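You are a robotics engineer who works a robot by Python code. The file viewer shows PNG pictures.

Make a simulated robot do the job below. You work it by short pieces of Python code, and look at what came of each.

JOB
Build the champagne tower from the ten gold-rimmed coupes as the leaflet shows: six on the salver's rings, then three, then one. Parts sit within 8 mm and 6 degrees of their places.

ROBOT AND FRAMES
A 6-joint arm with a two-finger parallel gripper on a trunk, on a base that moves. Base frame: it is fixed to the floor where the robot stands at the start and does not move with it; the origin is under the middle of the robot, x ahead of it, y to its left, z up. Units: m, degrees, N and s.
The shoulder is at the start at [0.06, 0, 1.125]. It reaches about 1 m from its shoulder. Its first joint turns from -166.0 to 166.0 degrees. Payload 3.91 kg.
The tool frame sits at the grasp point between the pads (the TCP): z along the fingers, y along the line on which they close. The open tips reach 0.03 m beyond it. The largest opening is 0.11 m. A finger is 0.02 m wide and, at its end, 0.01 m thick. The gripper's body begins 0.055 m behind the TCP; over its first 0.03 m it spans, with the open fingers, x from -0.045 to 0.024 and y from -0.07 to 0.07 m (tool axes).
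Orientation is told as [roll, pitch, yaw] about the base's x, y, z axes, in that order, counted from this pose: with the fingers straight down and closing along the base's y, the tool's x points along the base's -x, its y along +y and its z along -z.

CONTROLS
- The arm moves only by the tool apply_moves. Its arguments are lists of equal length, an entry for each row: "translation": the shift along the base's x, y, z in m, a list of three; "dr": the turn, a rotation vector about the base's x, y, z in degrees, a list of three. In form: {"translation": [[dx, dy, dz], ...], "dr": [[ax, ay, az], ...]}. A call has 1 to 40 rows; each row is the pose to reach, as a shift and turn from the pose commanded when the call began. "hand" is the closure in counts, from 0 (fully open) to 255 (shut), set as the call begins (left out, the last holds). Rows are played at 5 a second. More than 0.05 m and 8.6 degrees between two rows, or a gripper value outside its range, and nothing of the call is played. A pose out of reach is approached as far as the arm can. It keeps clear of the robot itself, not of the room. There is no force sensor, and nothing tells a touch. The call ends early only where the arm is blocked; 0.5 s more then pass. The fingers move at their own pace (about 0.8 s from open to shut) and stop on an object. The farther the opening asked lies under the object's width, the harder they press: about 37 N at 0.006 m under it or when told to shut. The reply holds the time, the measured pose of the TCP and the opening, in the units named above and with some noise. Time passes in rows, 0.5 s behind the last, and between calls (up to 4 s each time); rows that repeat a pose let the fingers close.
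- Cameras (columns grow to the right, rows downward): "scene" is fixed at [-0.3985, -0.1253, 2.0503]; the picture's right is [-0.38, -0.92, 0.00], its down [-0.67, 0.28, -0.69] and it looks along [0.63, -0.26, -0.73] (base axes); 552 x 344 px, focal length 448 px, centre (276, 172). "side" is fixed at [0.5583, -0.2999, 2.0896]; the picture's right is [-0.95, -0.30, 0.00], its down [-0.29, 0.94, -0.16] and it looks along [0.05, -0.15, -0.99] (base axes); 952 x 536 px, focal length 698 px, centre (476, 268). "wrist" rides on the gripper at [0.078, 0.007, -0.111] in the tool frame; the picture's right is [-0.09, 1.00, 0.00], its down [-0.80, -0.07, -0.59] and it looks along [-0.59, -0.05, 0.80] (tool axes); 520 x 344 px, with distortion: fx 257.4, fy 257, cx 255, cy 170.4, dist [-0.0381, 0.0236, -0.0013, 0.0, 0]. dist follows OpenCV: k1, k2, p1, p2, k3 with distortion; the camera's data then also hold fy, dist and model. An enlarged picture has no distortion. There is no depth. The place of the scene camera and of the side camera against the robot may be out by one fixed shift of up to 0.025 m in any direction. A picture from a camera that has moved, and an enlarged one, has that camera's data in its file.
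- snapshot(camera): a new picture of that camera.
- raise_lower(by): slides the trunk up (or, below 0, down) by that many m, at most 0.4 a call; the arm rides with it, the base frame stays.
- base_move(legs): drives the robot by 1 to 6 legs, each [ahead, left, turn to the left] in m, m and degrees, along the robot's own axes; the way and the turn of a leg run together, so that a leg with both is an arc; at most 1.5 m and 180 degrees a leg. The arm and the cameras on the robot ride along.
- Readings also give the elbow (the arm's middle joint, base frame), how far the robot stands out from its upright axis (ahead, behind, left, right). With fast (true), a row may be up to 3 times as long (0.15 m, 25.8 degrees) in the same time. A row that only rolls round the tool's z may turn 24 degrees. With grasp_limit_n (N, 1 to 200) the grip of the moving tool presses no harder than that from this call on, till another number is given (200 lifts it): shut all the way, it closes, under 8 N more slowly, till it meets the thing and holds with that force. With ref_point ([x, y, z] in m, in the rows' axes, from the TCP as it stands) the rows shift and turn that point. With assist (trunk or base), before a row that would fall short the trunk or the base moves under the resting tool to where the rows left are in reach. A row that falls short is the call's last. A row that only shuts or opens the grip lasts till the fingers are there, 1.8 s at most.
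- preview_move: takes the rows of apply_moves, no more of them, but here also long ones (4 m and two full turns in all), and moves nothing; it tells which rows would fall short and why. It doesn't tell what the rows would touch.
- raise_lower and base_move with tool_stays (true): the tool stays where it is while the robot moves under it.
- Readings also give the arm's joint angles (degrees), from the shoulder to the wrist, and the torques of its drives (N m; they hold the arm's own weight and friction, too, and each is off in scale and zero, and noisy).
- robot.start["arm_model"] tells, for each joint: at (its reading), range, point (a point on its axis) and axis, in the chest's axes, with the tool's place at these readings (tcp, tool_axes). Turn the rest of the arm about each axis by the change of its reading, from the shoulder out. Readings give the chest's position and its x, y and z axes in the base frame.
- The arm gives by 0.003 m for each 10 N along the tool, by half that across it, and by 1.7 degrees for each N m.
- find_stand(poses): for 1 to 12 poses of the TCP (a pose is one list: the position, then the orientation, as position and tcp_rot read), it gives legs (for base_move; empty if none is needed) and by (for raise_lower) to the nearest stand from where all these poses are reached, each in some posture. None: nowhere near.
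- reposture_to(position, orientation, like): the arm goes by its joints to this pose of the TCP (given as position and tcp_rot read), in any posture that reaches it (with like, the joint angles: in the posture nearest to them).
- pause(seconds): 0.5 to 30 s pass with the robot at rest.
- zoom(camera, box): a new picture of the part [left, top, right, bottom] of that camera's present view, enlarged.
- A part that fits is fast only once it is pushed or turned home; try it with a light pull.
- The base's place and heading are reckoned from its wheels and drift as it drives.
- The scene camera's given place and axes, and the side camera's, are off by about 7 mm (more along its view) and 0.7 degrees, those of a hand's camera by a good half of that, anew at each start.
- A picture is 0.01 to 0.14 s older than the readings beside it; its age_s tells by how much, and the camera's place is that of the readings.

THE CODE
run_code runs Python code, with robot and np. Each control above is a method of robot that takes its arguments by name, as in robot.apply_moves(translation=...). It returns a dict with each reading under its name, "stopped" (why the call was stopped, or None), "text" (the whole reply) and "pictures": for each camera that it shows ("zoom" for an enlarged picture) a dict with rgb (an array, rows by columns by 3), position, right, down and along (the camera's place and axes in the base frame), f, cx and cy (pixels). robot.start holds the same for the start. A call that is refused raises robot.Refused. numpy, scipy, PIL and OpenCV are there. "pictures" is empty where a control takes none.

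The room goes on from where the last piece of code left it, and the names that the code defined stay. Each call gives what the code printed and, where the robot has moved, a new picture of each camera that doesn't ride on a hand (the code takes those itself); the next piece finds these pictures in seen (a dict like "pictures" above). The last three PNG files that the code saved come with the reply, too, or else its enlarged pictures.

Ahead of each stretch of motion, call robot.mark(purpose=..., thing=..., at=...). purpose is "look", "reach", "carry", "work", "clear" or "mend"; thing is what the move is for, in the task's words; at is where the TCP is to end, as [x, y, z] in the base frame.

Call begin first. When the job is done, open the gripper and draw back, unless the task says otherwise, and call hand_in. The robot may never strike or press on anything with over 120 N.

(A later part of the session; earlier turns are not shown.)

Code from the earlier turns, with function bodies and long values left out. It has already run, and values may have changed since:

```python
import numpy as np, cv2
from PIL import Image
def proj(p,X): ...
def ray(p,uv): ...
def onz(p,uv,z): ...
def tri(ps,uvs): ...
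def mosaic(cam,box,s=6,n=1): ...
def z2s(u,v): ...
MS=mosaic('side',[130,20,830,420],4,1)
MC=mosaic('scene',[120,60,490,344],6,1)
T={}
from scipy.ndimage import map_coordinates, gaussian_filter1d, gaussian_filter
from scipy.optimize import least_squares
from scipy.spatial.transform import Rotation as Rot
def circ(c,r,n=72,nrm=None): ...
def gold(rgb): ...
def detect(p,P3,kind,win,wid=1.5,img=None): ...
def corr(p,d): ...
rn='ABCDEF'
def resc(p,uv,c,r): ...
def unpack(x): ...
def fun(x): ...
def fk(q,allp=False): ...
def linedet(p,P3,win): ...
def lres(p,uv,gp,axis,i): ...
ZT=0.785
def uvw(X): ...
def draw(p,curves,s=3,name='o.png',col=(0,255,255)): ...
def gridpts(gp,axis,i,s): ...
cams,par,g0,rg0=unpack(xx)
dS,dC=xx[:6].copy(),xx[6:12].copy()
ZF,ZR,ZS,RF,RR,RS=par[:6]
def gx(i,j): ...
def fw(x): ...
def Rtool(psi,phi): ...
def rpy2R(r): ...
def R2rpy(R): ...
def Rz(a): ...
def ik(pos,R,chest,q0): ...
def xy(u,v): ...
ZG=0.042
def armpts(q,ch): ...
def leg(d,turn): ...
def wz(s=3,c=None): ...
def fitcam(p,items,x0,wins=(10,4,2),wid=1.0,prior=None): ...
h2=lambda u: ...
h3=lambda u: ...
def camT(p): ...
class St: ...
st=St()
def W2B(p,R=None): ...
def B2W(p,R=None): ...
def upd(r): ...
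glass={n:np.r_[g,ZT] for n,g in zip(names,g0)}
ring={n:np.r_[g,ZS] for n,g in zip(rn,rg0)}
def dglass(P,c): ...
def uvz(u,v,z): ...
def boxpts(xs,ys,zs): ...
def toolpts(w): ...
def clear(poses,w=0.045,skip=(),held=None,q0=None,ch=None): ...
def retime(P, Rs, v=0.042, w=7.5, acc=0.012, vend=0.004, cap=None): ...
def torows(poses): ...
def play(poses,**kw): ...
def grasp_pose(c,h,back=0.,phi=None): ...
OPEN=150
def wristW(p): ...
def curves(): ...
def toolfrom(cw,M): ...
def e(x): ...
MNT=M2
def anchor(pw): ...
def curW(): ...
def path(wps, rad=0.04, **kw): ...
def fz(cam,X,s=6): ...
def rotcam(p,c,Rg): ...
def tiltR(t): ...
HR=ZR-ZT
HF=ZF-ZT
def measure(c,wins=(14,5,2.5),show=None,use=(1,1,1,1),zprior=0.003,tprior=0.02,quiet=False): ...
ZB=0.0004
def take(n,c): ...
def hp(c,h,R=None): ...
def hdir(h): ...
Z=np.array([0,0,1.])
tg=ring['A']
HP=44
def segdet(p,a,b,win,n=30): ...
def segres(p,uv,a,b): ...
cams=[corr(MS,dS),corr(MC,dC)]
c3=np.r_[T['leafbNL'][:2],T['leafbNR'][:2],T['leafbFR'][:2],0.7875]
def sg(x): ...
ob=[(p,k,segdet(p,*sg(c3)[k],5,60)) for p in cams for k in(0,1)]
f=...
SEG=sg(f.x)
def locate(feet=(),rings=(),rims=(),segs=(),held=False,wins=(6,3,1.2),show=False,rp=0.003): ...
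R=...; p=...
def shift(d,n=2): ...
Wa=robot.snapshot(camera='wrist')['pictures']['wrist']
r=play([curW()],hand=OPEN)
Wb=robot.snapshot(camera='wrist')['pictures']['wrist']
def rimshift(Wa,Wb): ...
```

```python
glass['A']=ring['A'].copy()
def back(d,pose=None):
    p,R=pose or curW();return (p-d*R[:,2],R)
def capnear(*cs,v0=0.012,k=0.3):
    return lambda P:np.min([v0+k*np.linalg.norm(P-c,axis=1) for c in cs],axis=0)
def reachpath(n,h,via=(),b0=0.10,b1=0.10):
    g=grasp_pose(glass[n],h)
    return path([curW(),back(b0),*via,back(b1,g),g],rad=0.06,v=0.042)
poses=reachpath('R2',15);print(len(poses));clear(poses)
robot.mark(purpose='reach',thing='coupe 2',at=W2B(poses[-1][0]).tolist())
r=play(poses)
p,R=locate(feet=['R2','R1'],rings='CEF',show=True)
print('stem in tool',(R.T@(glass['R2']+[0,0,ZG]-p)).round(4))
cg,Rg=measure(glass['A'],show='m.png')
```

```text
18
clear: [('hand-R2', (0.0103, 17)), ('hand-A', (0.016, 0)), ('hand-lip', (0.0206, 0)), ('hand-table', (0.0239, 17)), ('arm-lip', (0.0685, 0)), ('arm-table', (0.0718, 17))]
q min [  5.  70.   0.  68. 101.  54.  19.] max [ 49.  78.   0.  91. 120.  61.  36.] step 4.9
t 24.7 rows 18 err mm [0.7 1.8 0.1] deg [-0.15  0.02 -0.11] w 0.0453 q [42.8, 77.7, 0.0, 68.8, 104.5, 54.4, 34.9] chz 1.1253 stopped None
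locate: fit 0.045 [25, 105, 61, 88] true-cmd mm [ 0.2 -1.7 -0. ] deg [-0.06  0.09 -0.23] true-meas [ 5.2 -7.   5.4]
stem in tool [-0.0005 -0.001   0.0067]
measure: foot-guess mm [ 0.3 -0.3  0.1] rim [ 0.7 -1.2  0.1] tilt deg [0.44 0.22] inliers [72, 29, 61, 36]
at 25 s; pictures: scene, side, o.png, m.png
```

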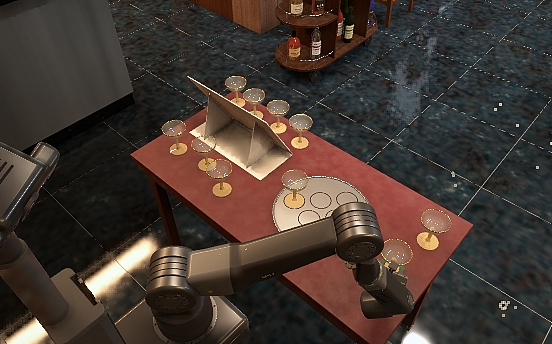

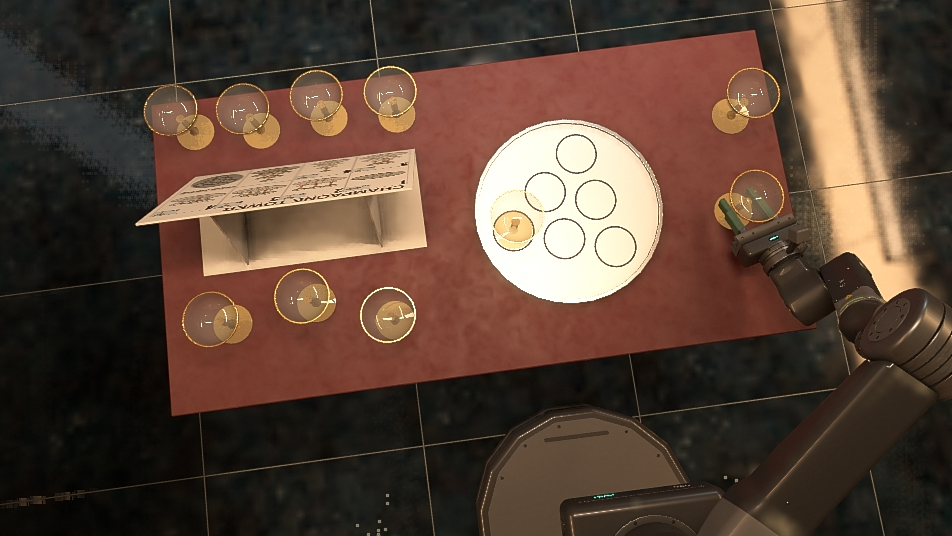

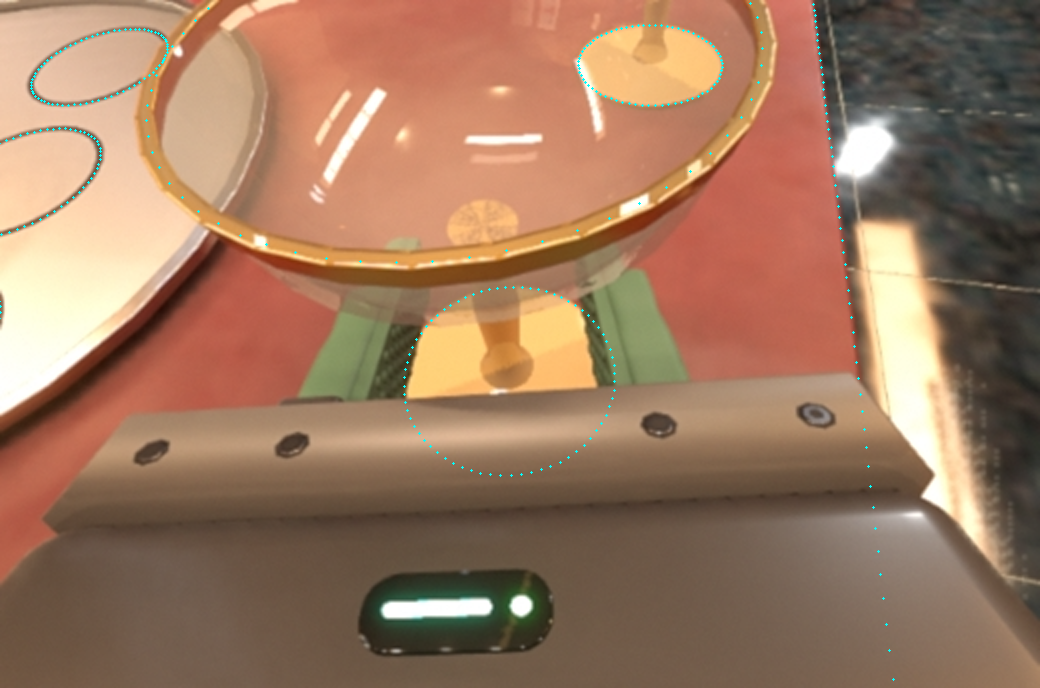

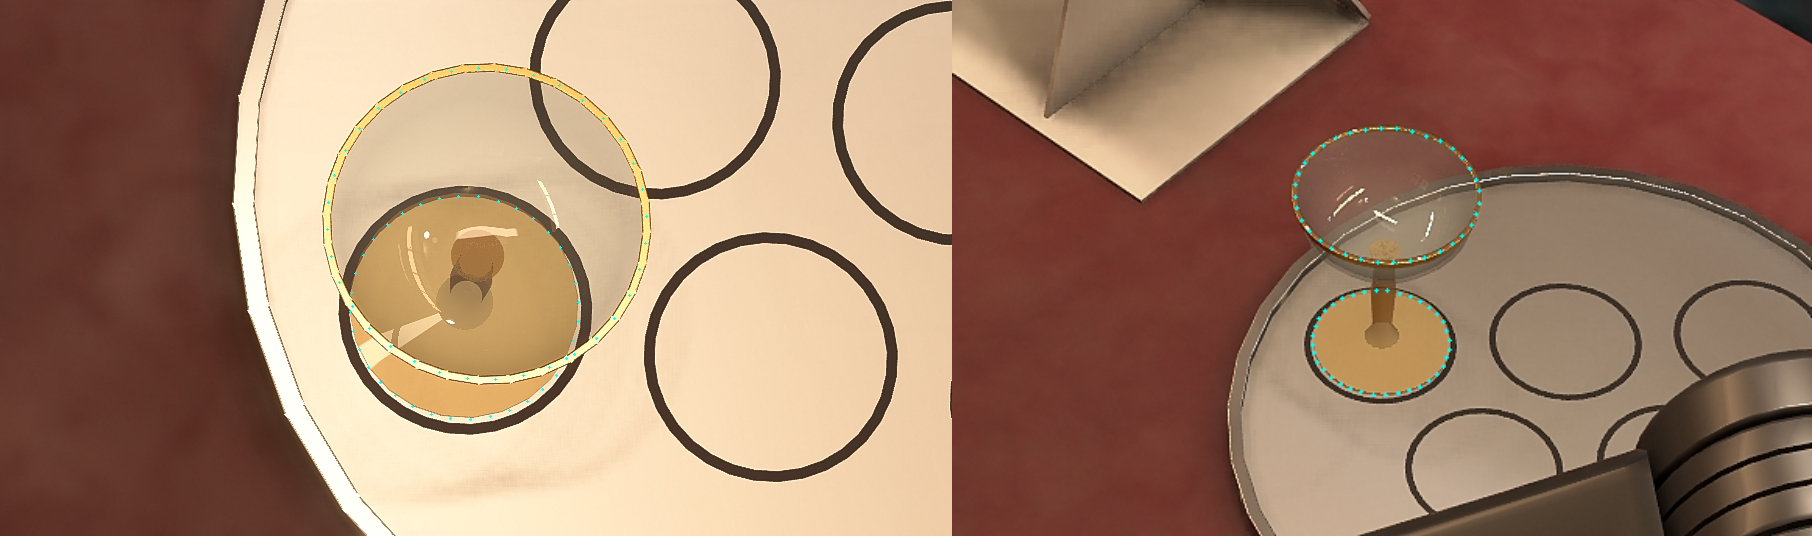

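```python
def rimxy(c,show=None,scene=True):
    # upright coupe resting at height c[2]: centre from its rim
    cg,Rg=measure(c,use=(1,0,1 if scene else 0,0),zprior=0.0001,tprior=1e-4,show=show,quiet=True,wins=(8,4,2.5))
    return np.r_[cg[:2],c[2]]
ZSV=ZS-0.0003
glass['A']=rimxy(np.r_[ring['A'][:2],ZSV+ZB])-[0,0,ZB]
cen=np.r_[rg0.mean(0),0]
target={n:np.r_[(cen+(ring[n]-cen)*1.008)[:2]+[0,-0.001],ZSV] for n in rn}
def grip(n,**loc):
    p,R=st.true;e=R.T@(glass[n]+[0,0,ZG]-p);cp,cR=curW()
    d=cR[:,1]*e[1] if abs(e[1])>0.0006 else 0*cp
    rows=[(cp+d,cR)]*(2 if np.any(d) else 1)
    r=play(rows,hand=255,grasp_limit_n=15)
    if r['width']>0.014:r=play([curW()])
    cg,Rg=measure(glass[n],zprior=0.001)
    p,R=locate(**loc)
    st.held=R.T@(np.r_[cg[:2],glass[n][2]]-p);st.Rg=R;st.c0=glass.pop(n);st.Wg=robot.snapshot(camera='wrist')['pictures']['wrist'];anchor(p)
    print('held',st.held.round(4))
grip('R2',feet=['R1'],rings='CEF')
tg=target['D'];away=(ring['F']-ring['A']);away/=np.linalg.norm(away)
hov=tg+0.004*Z+away*0.002
wps=[curW(),hp(st.c0+0.04*Z,15),hp(tg+away*0.035-hdir(HP)*0.035+0.03*Z,HP),hp(hov,HP)]
poses=path(wps,rad=[0.035,0.04],v=0.04);print(len(poses));clear(poses,w=0.012,held=st.held)
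if st.r['width']<0.014:
    robot.mark(purpose='carry',thing='coupe 2',at=W2B(hp(tg,HP)[0]).tolist())
    r=play(poses)
    p,R=locate(rings='DEF',segs=(0,1),rims='A',feet=['F4'],held=True,show=True)
    print('foot-target',((p+R@st.held-tg)*1000).round(1),'slip px',rimshift(st.Wg,st.W))
    measure(hov,show='m.png')
```

```text
t 27.3 rows 2 err mm [0.7 3.  2. ] deg [-0.08 -0.06 -0.23] w 0.0114 q [42.7, 77.5, 0.0, 69.1, 104.5, 54.4, 35.1] chz 1.1253 stopped None
measure: foot-guess mm [0.4 0.7 0.3] rim [0.2 0.5 0.3] tilt deg [ 0.14 -0.1 ] inliers [72, 45, 57, 13]
locate: fit 0.067 [101, 0, 63, 96] true-cmd mm [ 0.4 -1.2  1.5] deg [ 0.09  0.06 -0.28] true-meas [ 5.5 -7.7  5.1]
held [-0.0408 -0.0003  0.0229]
14
clear: [('held-A', (0.0064, 13)), ('hand-A', (0.0156, 13)), ('held-lip', (0.0263, 5)), ('hand-table', (0.0339, 13)), ('hand-lip', (0.0492, 7)), ('arm-lip', (0.0743, 13))]
q min [10. 72.  0. 67. 99. 52. 34.] max [ 43.  77.   0.  74. 107.  55.  41.] step 3.7
t 30.6 rows 14 err mm [-0.4  2.7 -0.1] deg [ 0.18  0.04 -0.06] w 0.0114 q [9.9, 77.0, 0.0, 67.8, 106.6, 51.8, 36.7] chz 1.126 stopped None
locate: fit 0.11 [63, 12, 21, 71] true-cmd mm [ 1.7  0.1 -2. ] deg [ 0.16  0.1  -0.05] true-meas [ 8.1 -6.7  5.2]
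foot-target [ 0.9 -1.6  2. ] slip px -2.842170943040401e-14
measure: foot-guess mm [ 1.4  0.9 -1.9] rim [ 1.5  0.  -1.9] tilt deg [0.45 0.03] inliers [72, 14, 15]
at 31 s; pictures: scene, side, o.png, m.png
```

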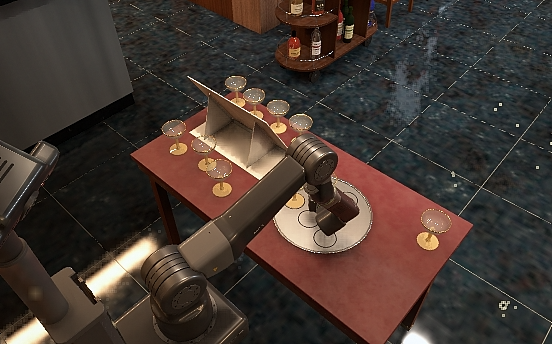

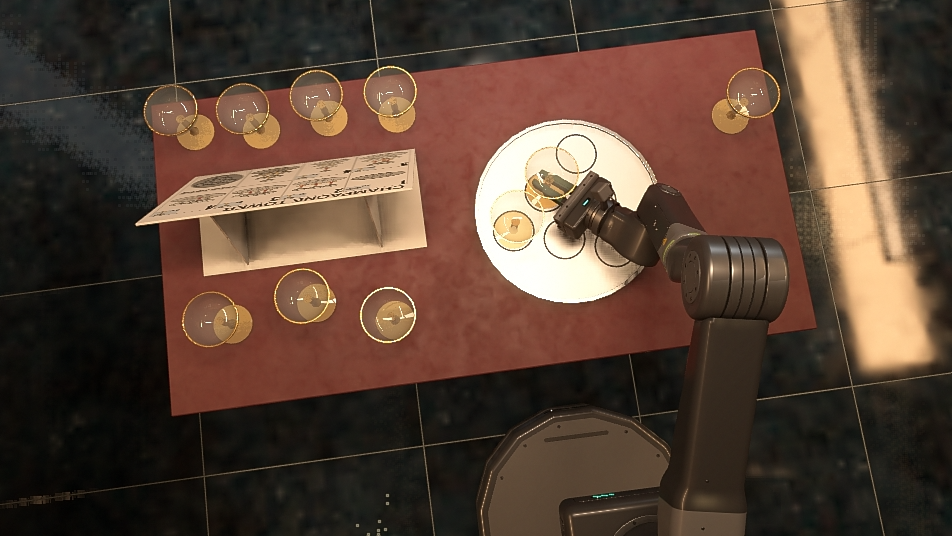

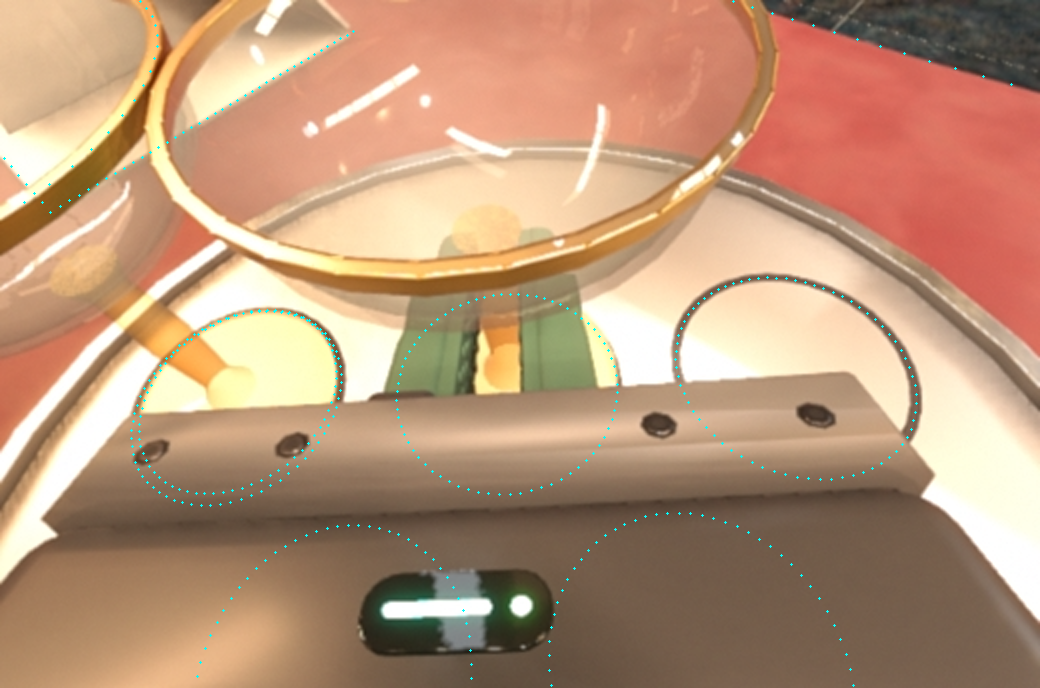

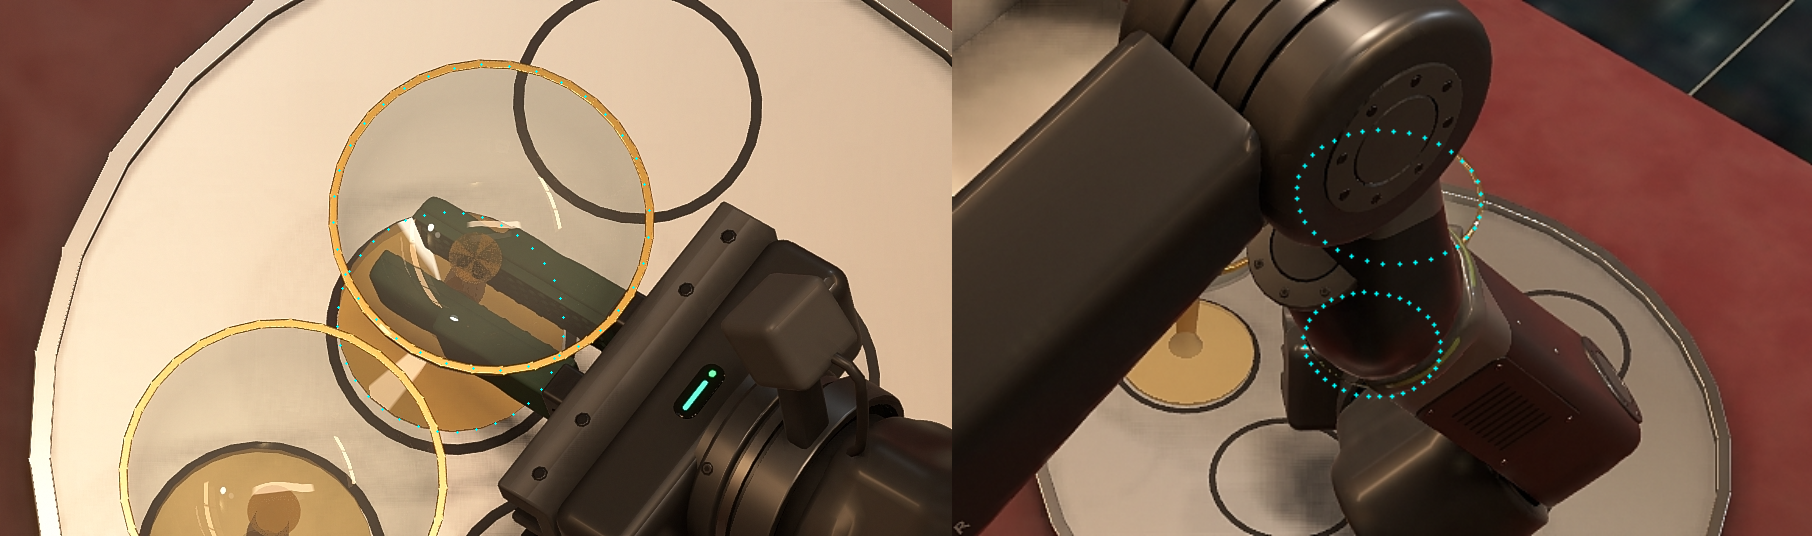

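```python
def setdown(tg,extra=0.0003,gain=1.0,**loc):
    p,R=st.true;d=(tg-(p+R@st.held));d[:2]*=gain;d[2]-=extra
    r=play(shift(d));p,R=locate(held=True,**loc);e=p+R@st.held-tg
    print('foot-target',(e*1000).round(1),'slip px',round(rimshift(st.Wg,st.W),1),'tq',r['joint torques']);return e
def release(name,label,tg):
    p,R=st.true;c=p+R@st.held
    robot.mark(purpose='clear',thing=label,at=W2B(back(0.09)[0]).tolist())
    play([curW()],hand=OPEN)
    Wb=robot.snapshot(camera='wrist')['pictures']['wrist']
    glass[name]=rimxy(np.r_[c[:2],tg[2]+ZB],scene=False)-[0,0,ZB]
    print('released: shift px',round(rimshift(st.W,Wb),1),'off target mm',((glass[name]-tg)*1000).round(1))
e=setdown(tg,rings='DEF',segs=(0,1),feet=['F4'])
if abs(e[2])<0.0015 and np.linalg.norm(e[:2])<0.002:
    release('D','coupe 2',tg)
    poses=reachpath('R1',10);print(len(poses));clear(poses)
    robot.mark(purpose='reach',thing='coupe 3',at=W2B(poses[-1][0]).tolist())
    r=play(poses)
    p,R=locate(feet=['R1'],rings='CEF',rims=['R1'],show=True)
    print('stem in tool',(R.T@(glass['R1']+[0,0,ZG]-p)).round(4))
    cg,Rg=measure(glass['D'],show='m.png')
```

```text
t 31.2 rows 2 err mm [-0.7  2.9  0.4] deg [0.21 0.03 0.03] w 0.0114 q [10.0, 77.2, 0.0, 68.0, 106.7, 52.0, 36.3] chz 1.126 stopped None
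locate: fit 0.085 [19, 65, 23, 72] true-cmd mm [ 1.   0.5 -0.8] deg [0.43 0.41 0.2 ] true-meas [ 7.7 -6.6  5.9]
foot-target [-1.   0.6  0.9] slip px -0.0 tq [0.0, -32.69, 0.28, -1.75, 1.2, 1.33, -0.02]
t 32.4 rows 1 err mm [-0.6  4.   1.5] deg [0.04 0.2  0.08] w 0.0455 q [10.0, 77.1, 0.0, 68.0, 106.9, 51.8, 36.1] chz 1.126 stopped None
released: shift px 2.0 off target mm [-0.2 -0.1  0. ]
17
clear: [('hand-R1', (0.0103, 16)), ('hand-D', (0.0146, 1)), ('hand-A', (0.0224, 0)), ('hand-table', (0.0239, 16)), ('hand-lip', (0.0537, 7)), ('arm-table', (0.0718, 16))]
q min [11. 72.  0. 34. 95. 39. 34.] max [ 37.  88.   0.  76. 106.  58.  65.] step 6.6
t 36.2 rows 17 err mm [ 0.3  2.3 -0.2] deg [ 0.04  0.12 -0.12] w 0.0455 q [32.0, 87.6, 0.0, 35.1, 95.1, 38.8, 64.5] chz 1.1252 stopped None
locate: fit 0.235 [17, 26] true-cmd mm [ 0.3 -0.5 -1.6] deg [0.38 0.2  0.01] true-meas [ 6.5 -7.5  5.7]
stem in tool [ 0.0013 -0.0001  0.0069]
measure: foot-guess mm [0.2 1.2 0.2] rim [ 0.  -0.   0.2] tilt deg [ 0.64 -0.12] inliers [70, 19, 60, 31]
at 36 s; pictures: scene, side, o.png, m.png
```

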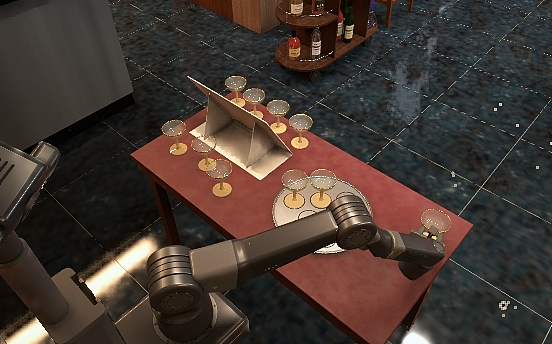

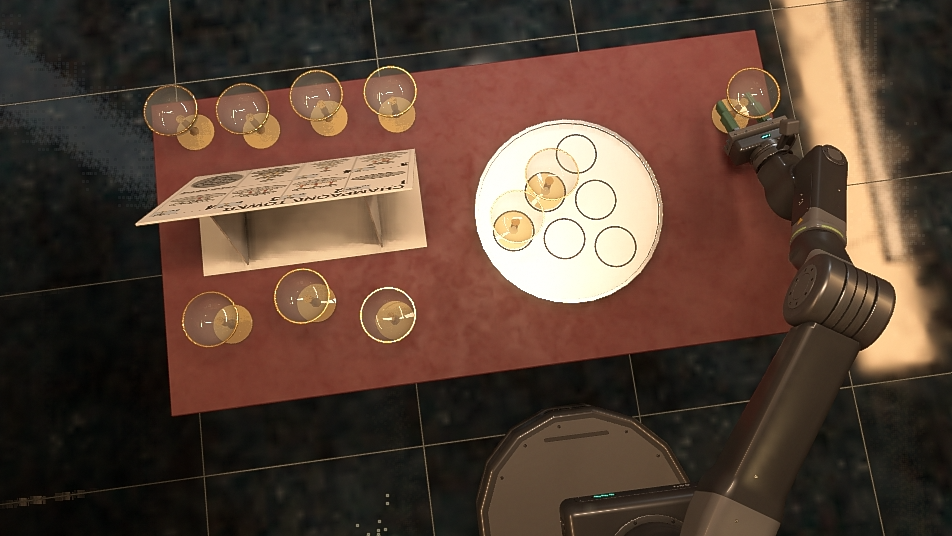

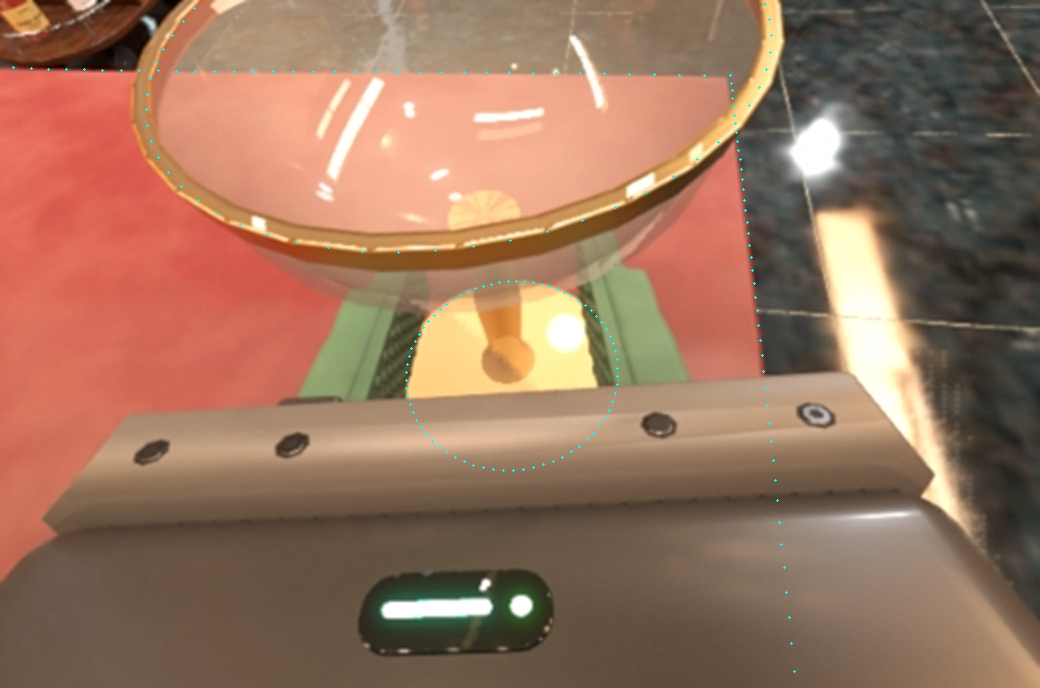

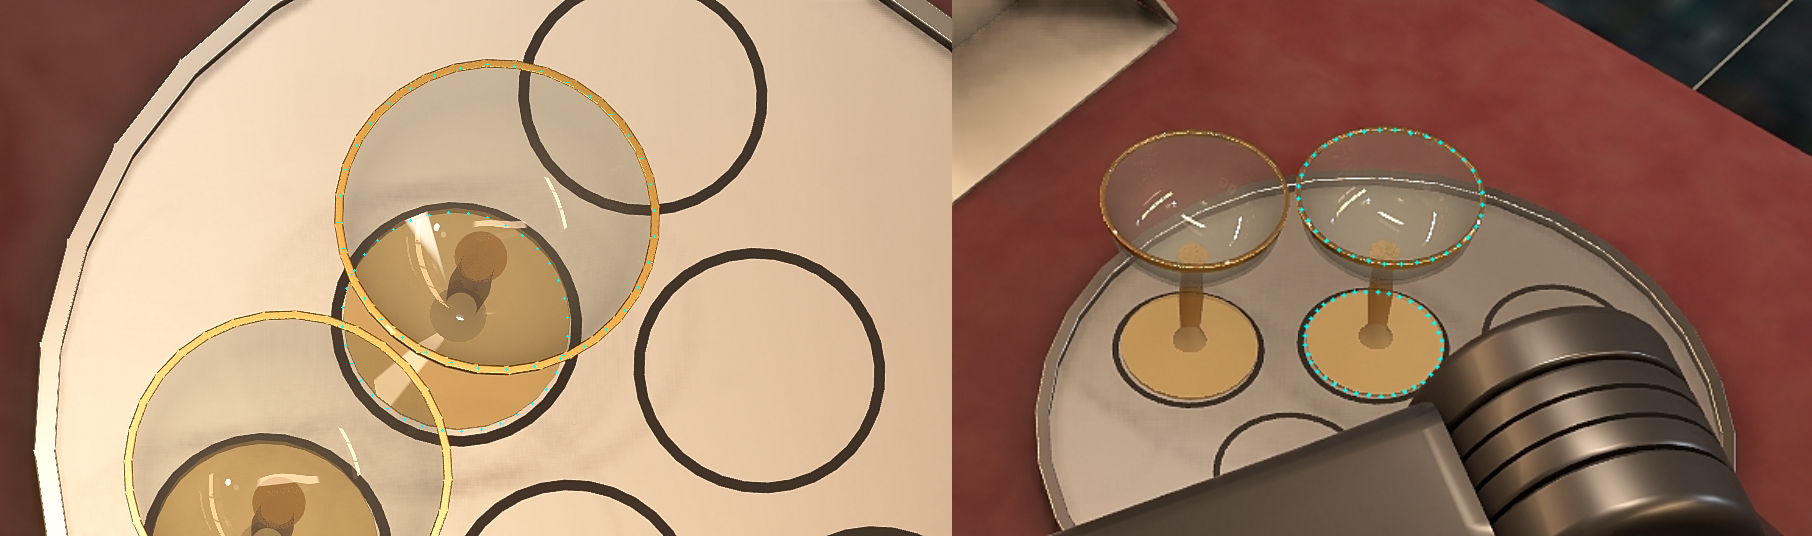

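```python
grip('R1',feet=['R1'],rims=['R1'])
tg=target['F'];hov=tg+0.004*Z+away*0.0015
wps=[curW(),hp(st.c0+0.04*Z,10),hp(tg+away*0.02-hdir(HP)*0.03+0.035*Z,HP),hp(hov,HP)]
poses=path(wps,rad=[0.035,0.04],v=0.04);print(len(poses));clear(poses,w=0.012,held=st.held)
if st.r['width']<0.014:
    robot.mark(purpose='carry',thing='coupe 3',at=W2B(hp(tg,HP)[0]).tolist())
    r=play(poses)
    p,R=locate(rings='DF',segs=(1,),feet=['F4','F3'],held=True,show=True)
    print('foot-target',((p+R@st.held-tg)*1000).round(1),'slip px',rimshift(st.Wg,st.W))
    measure(hov,show='m.png')
```

```text
t 38.9 rows 1 err mm [1.4 2.3 0.3] deg [0.08 0.06 0.07] w 0.0115 q [32.0, 87.6, 0.0, 35.1, 95.1, 38.7, 64.6] chz 1.1252 stopped None
measure: foot-guess mm [-0.6 -0.3  0.2] rim [-0.6  0.1  0.2] tilt deg [-0.2   0.02] inliers [72, 34, 66, 10]
locate: fit 0.183 [19, 25] true-cmd mm [ 0.5 -0.6 -0.9] deg [ 0.43  0.24 -0.09] true-meas [ 5.7 -7.6  5.9]
held [-0.0383  0.0008  0.0228]
13
clear: [('held-D', (0.0064, 12)), ('hand-D', (0.0159, 12)), ('hand-lip', (0.0195, 12)), ('held-lip', (0.0201, 11)), ('hand-table', (0.0315, 12)), ('arm-lip', (0.0674, 12))]
q min [14. 79.  0. 35. 89. 38. 53.] max [32. 87.  0. 51. 98. 55. 66.] step 5.0
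t 42.0 rows 13 err mm [-2.6  2.9  0.9] deg [ 0.    0.11 -0.12] w 0.0115 q [14.3, 81.1, 0.0, 52.0, 94.0, 52.4, 51.7] chz 1.1243 stopped None
locate: fit 0.13 [17, 62, 10, 11, 72, 27] true-cmd mm [-0.3  0.5 -1.3] deg [ 0.03  0.12 -0.15] true-meas [ 9.1 -7.2  4. ]
foot-target [-1.  -0.9  2.7] slip px -0.9000000000000252
measure: foot-guess mm [-1.3  0.6 -0.5] rim [-1.   1.1 -0.5] tilt deg [-0.24  0.16] inliers [69, 34, 25]
at 42 s; pictures: scene, side, o.png, m.png
```

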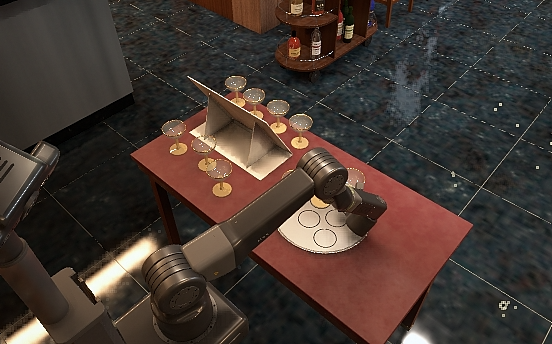

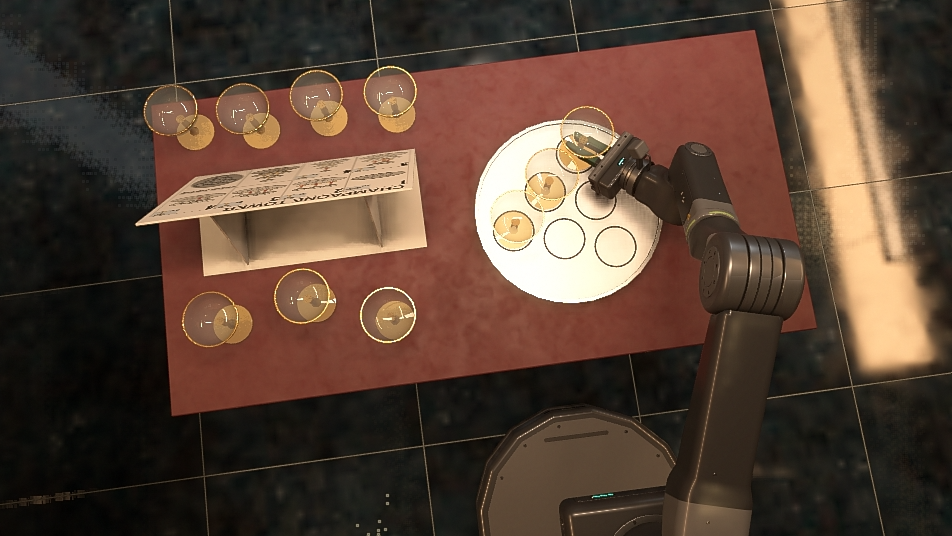

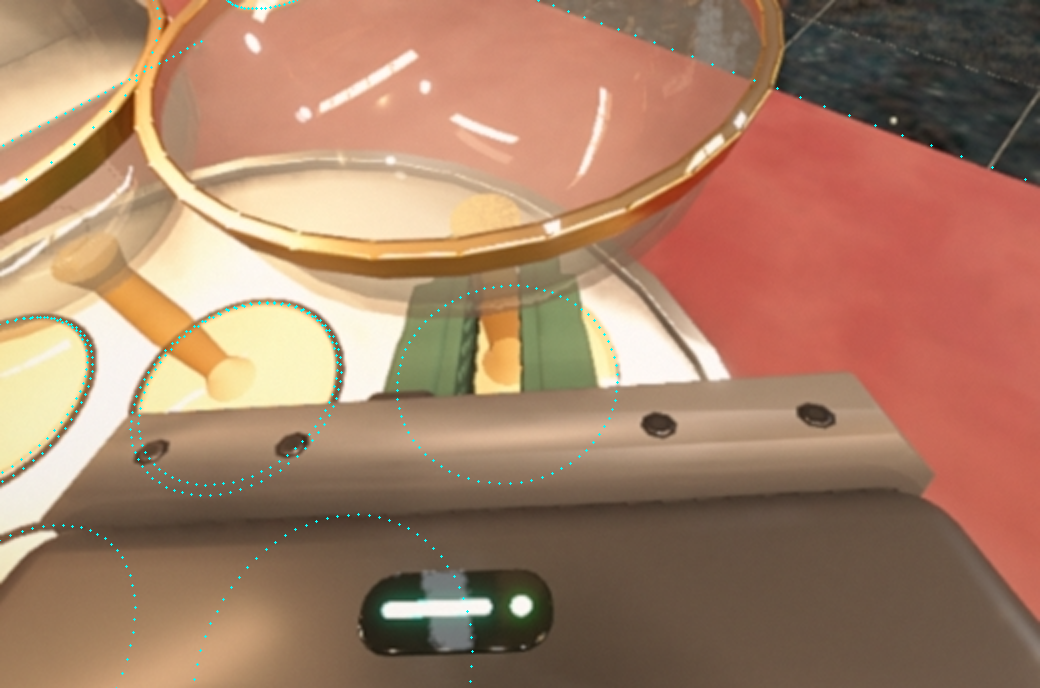

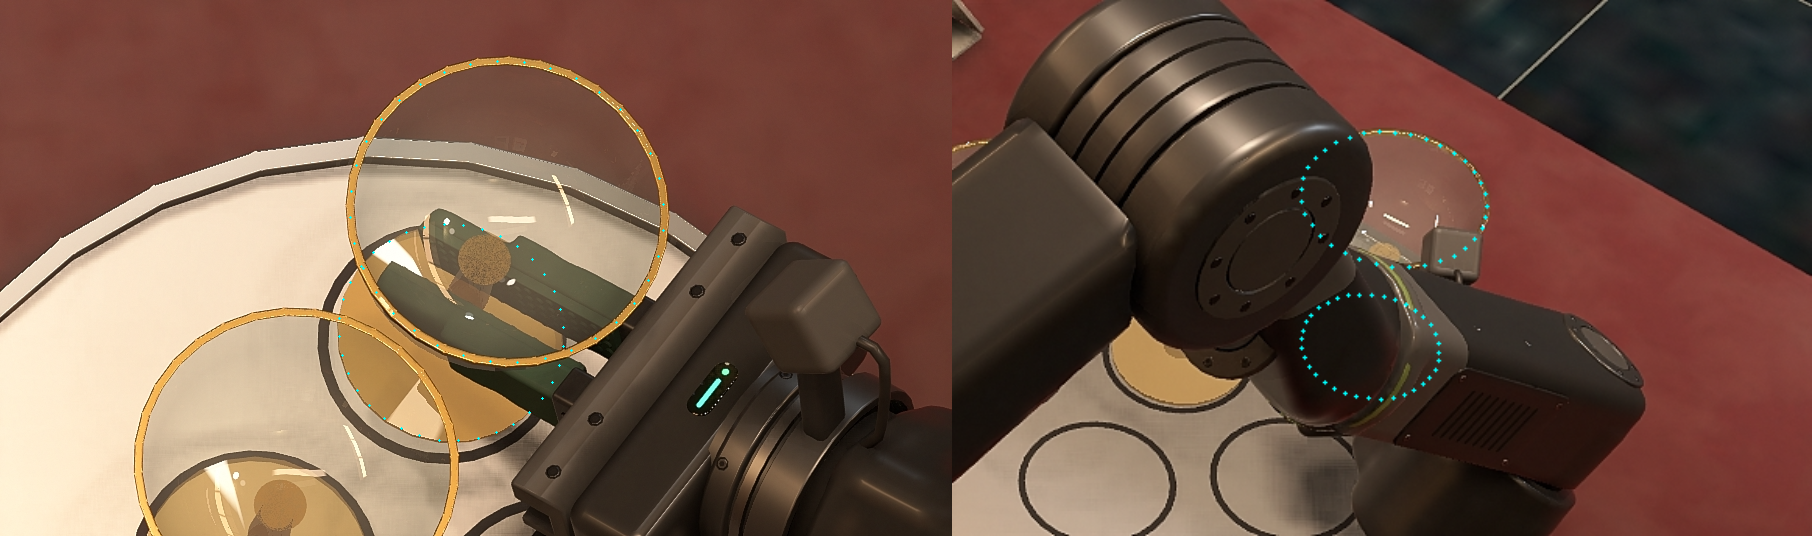

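```python
e=setdown(tg,extra=0.0008,gain=0.8,rings='DF',segs=(1,),feet=['F4','F3'])
if abs(e[2])<0.0015 and np.linalg.norm(e[:2])<0.002:
    release('F','coupe 3',tg)
    poses=reachpath('N3',58,via=[(uvz(0.20,-0.66,ZT+0.095),None)],b0=0.11,b1=0.11);print(len(poses));clear(poses)
    print(np.array([np.r_[uvw(p),p[2]] for p,R in poses])[::2].round(3))
    clear(poses[5:-4])
```

```text
t 42.6 rows 2 err mm [-0.1  3.5  1.1] deg [ 0.    0.11 -0.22] w 0.0115 q [14.1, 81.4, 0.0, 51.9, 94.3, 52.4, 51.5] chz 1.1243 stopped None
locate: fit 0.131 [9, 64, 17, 8, 72, 25] true-cmd mm [ 0.2  0.3 -0.5] deg [ 0.17  0.13 -0.21] true-meas [ 7.  -8.1  4.6]
foot-target [ 0.3 -0.2  0. ] slip px -0.9 tq [-0.47, -34.99, 0.24, -3.25, 1.39, 0.92, -0.02]
t 43.4 rows 1 err mm [0.2 3.4 1.4] deg [ 0.14  0.16 -0.15] w 0.0456 q [14.1, 81.4, 0.0, 51.8, 94.2, 52.3, 51.6] chz 1.1243 stopped None
released: shift px 3.0 off target mm [0.3 0.3 0. ]
20
clear: [('hand-N3', (0.0103, 19)), ('hand-F', (0.0159, 0)), ('hand-lip', (0.0197, 0)), ('hand-D', (0.0229, 0)), ('hand-table', (0.0239, 19)), ('hand-A', (0.0415, 9))]
q min [-24.  69.   0.  52.  93.  53.   4.] max [ 21.  81.   0. 104. 141.  65.  52.] step 7.5
[[ 0.111 -0.895  0.838]
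 [ 0.076 -0.859  0.858]
 [ 0.085 -0.786  0.876]
 [ 0.14  -0.725  0.878]
 [ 0.2   -0.668  0.879]
 [ 0.273 -0.631  0.877]
 [ 0.35  -0.6    0.874]
 [ 0.423 -0.589  0.863]
 [ 0.469 -0.61   0.844]
 [ 0.494 -0.625  0.833]]
clear: [('hand-N3', (0.0183, 10)), ('hand-A', (0.0415, 4)), ('hand-D', (0.0435, 1)), ('hand-table', (0.047, 10)), ('hand-lip', (0.0573, 6)), ('hand-F', (0.0628, 0))]
q min [-19.  69.   0.  79.  99.  59.   4.] max [ 20.  74.   0. 104. 138.  65.  32.] step 5.9
at 43 s; pictures: scene, side, 280_zoom.png, 283_zoom.png, 284_zoom.png
```

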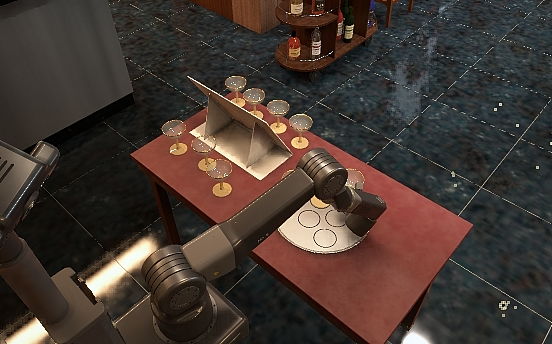

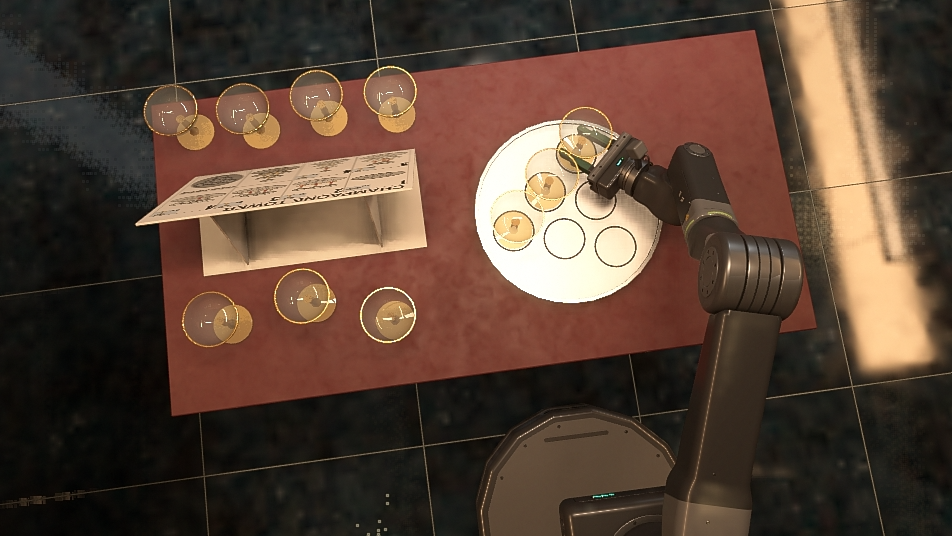

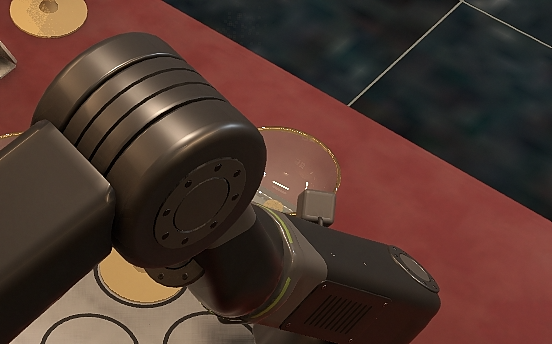

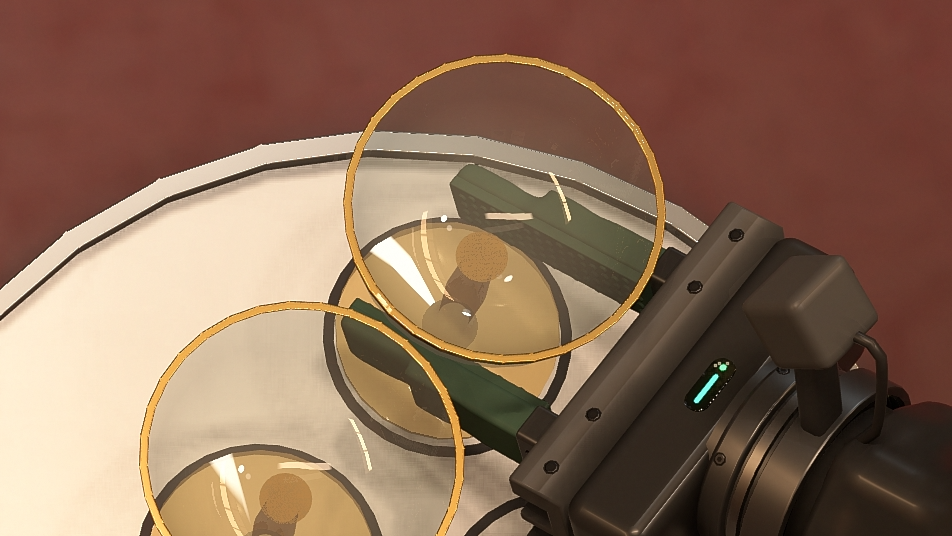

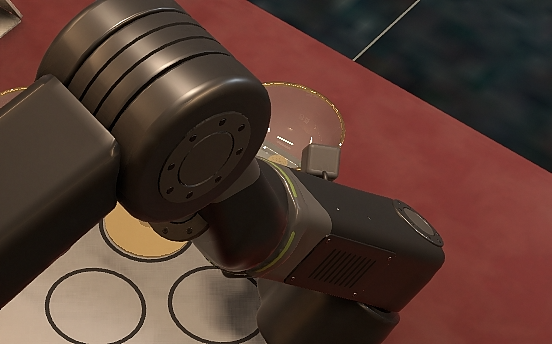

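```python
poses=reachpath('N3',62,via=[(uvz(0.20,-0.655,ZT+0.095),None)],b0=0.115,b1=0.12);clear(poses[4:-4])
robot.mark(purpose='reach',thing='coupe 4',at=W2B(poses[-1][0]).tolist())
r=play(poses)
p,R=locate(feet=['N3','N2','N1'],segs=(0,1),show=True)
print('stem in tool',(R.T@(glass['N3']+[0,0,ZG]-p)).round(4))
for n in 'ADF':
    c=rimxy(glass[n]+[0,0,ZB])-[0,0,ZB];print(n,((c-ring[n])*1000).round(1),((c-glass[n])*1000).round(1));glass[n]=c
```

```text
clear: [('hand-N3', (0.0186, 11)), ('hand-A', (0.0441, 5)), ('hand-D', (0.0443, 0)), ('hand-F', (0.045, 0)), ('hand-table', (0.0474, 11)), ('hand-lip', (0.0593, 7))]
q min [-17.  69.   0.  73.  95.  59.   6.] max [ 22.  73.   0. 102. 131.  64.  39.] step 6.2
t 48.3 rows 20 err mm [1.6 1.6 1.1] deg [-0.1   0.21  0.09] w 0.0456 q [-22.9, 76.2, 0.0, 88.4, 135.0, 56.5, 11.6] chz 1.1252 stopped None
locate: fit 0.073 [26, 111, 37, 17] true-cmd mm [3.4 0.7 0.4] deg [-0.19  0.25 -0.06] true-meas [ 7.8 -5.4  5.5]
stem in tool [-0.0016  0.0008  0.0051]
A [ 0.7 -1.1 -0.3] [-0.   0.1  0. ]
D [ 0.3 -1.3 -0.3] [0. 0. 0.]
F [ 0.4 -1.6 -0.3] [-0. -0.  0.]
at 48 s; pictures: scene, side, o.png
```

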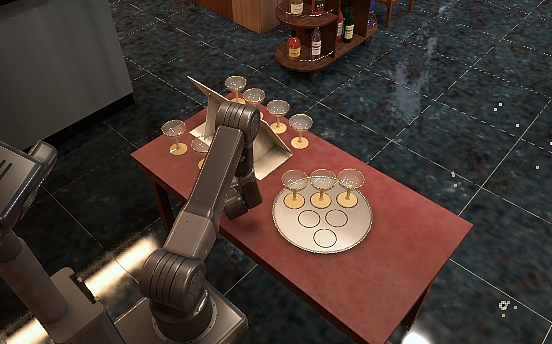

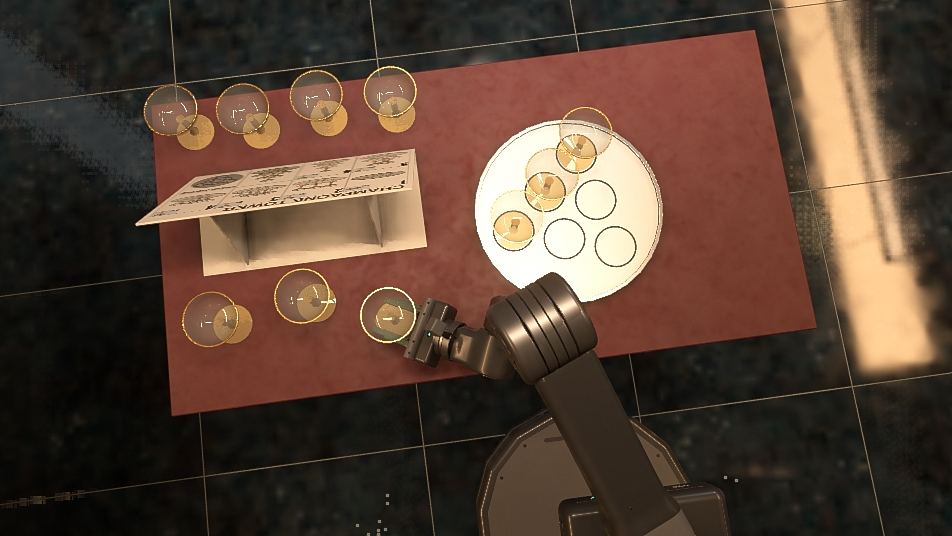

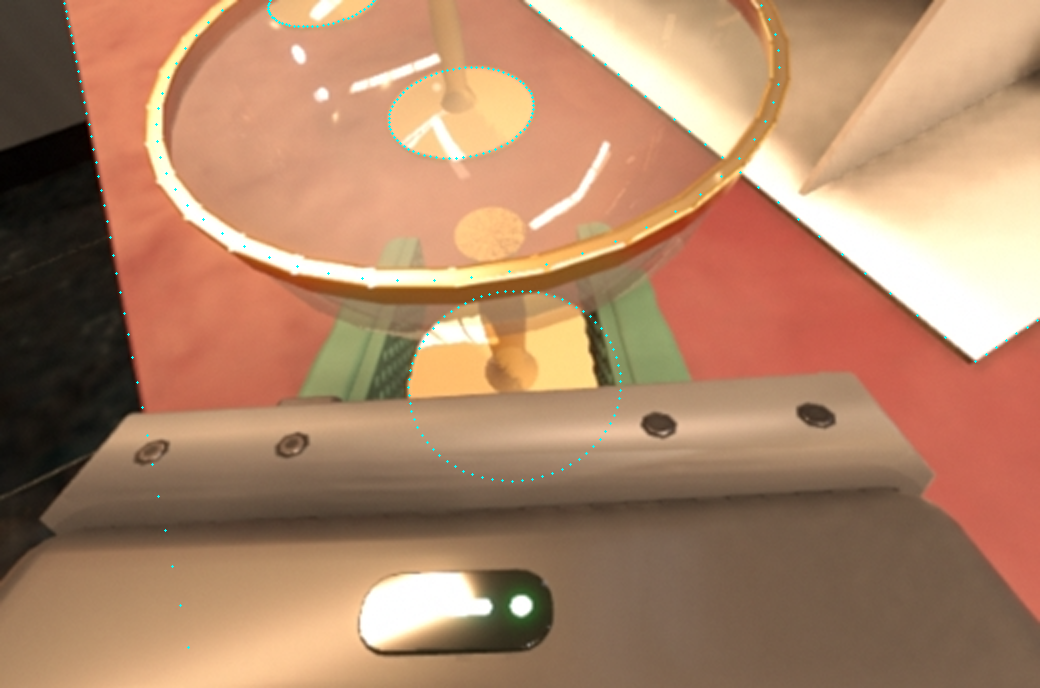

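```python
keep=(st.off.copy(),st.piv.copy())
grip('N3',feet=['N2','N1'],segs=(0,1))
st.off,st.piv=keep[0]+[0.001,0,0],keep[1]
tg=target['E'];hov=tg+0.004*Z-hdir(HP)*0.003
wps=[curW(),hp(st.c0+0.04*Z-hdir(90)*0.01,62),(hp(uvz(0.22,-0.635,ZT+0.04),53)[0],None),hp(tg-hdir(HP+8)*0.06+0.025*Z,HP),hp(hov,HP)]
poses=path(wps,rad=[0.035,0.1,0.04],v=0.04);print(len(poses));clear(poses,w=0.012,held=st.held);clear(poses[:-3],w=0.012,held=st.held)
if st.r['width']<0.014:
    robot.mark(purpose='carry',thing='coupe 4',at=W2B(hp(tg,HP)[0]).tolist())
    r=play(poses)
    p,R=locate(rings='ADFB',segs=(0,1),held=True,show=True)
    print('foot-target',((p+R@st.held-tg)*1000).round(1),'slip px',rimshift(st.Wg,st.W))
    measure(hov,show='m.png',wins=(8,4,2.5))
```

```text
t 51.0 rows 2 err mm [1.8 2.1 1.2] deg [-0.11  0.11  0.09] w 0.0116 q [-22.9, 76.2, 0.0, 88.3, 134.9, 56.5, 11.6] chz 1.1252 stopped None
measure: foot-guess mm [-0.1  0.5 -0.1] rim [-0.4  0.6 -0.1] tilt deg [-0.04 -0.14] inliers [72, 48]
locate: fit 0.054 [109, 40, 18] true-cmd mm [3.4 1.1 0.5] deg [-0.21  0.12 -0.07] true-meas [ 7.6 -5.5  5.5]
held [-0.0407 -0.0002  0.0208]
19
clear: [('held-D', (0.0073, 18)), ('held-F', (0.0074, 18)), ('hand-lip', (0.0248, 17)), ('held-lip', (0.0271, 9)), ('hand-table', (0.0329, 0)), ('held-A', (0.0401, 9))]
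q min [-22.  71.   0.  68.  95.  56.  10.] max [ 24.  77.   0.  99. 134.  63.  38.] step 5.1
clear: [('held-lip', (0.0271, 9)), ('hand-table', (0.0329, 0)), ('hand-lip', (0.0334, 15)), ('held-F', (0.0369, 15)), ('held-D', (0.0393, 15)), ('held-A', (0.0401, 9))]
q min [-22.  71.   0.  71.  95.  56.  10.] max [ 24.  75.   0.  99. 134.  63.  37.] step 5.1
t 55.9 rows 19 err mm [0.5 4.1 2.5] deg [-0.21 -0.13 -0.  ] w 0.0116 q [19.9, 76.5, 0.0, 69.1, 98.5, 57.6, 36.7] chz 1.1253 stopped None
locate: fit 0.197 [95, 64, 50, 67, 9, 55] true-cmd mm [-0.1  1.8 -0.6] deg [-0.01 -0.11 -0.27] true-meas [ 7.  -7.3  3.1]
foot-target [-2.9  2.8  3.4] slip px -2.842170943040401e-14
measure: foot-guess mm [-0.8  0.8 -0.8] rim [-1.1  1.2 -0.8] tilt deg [-0.22 -0.15] inliers [72, 31]
at 56 s; pictures: scene, side, o.png, m.png
```

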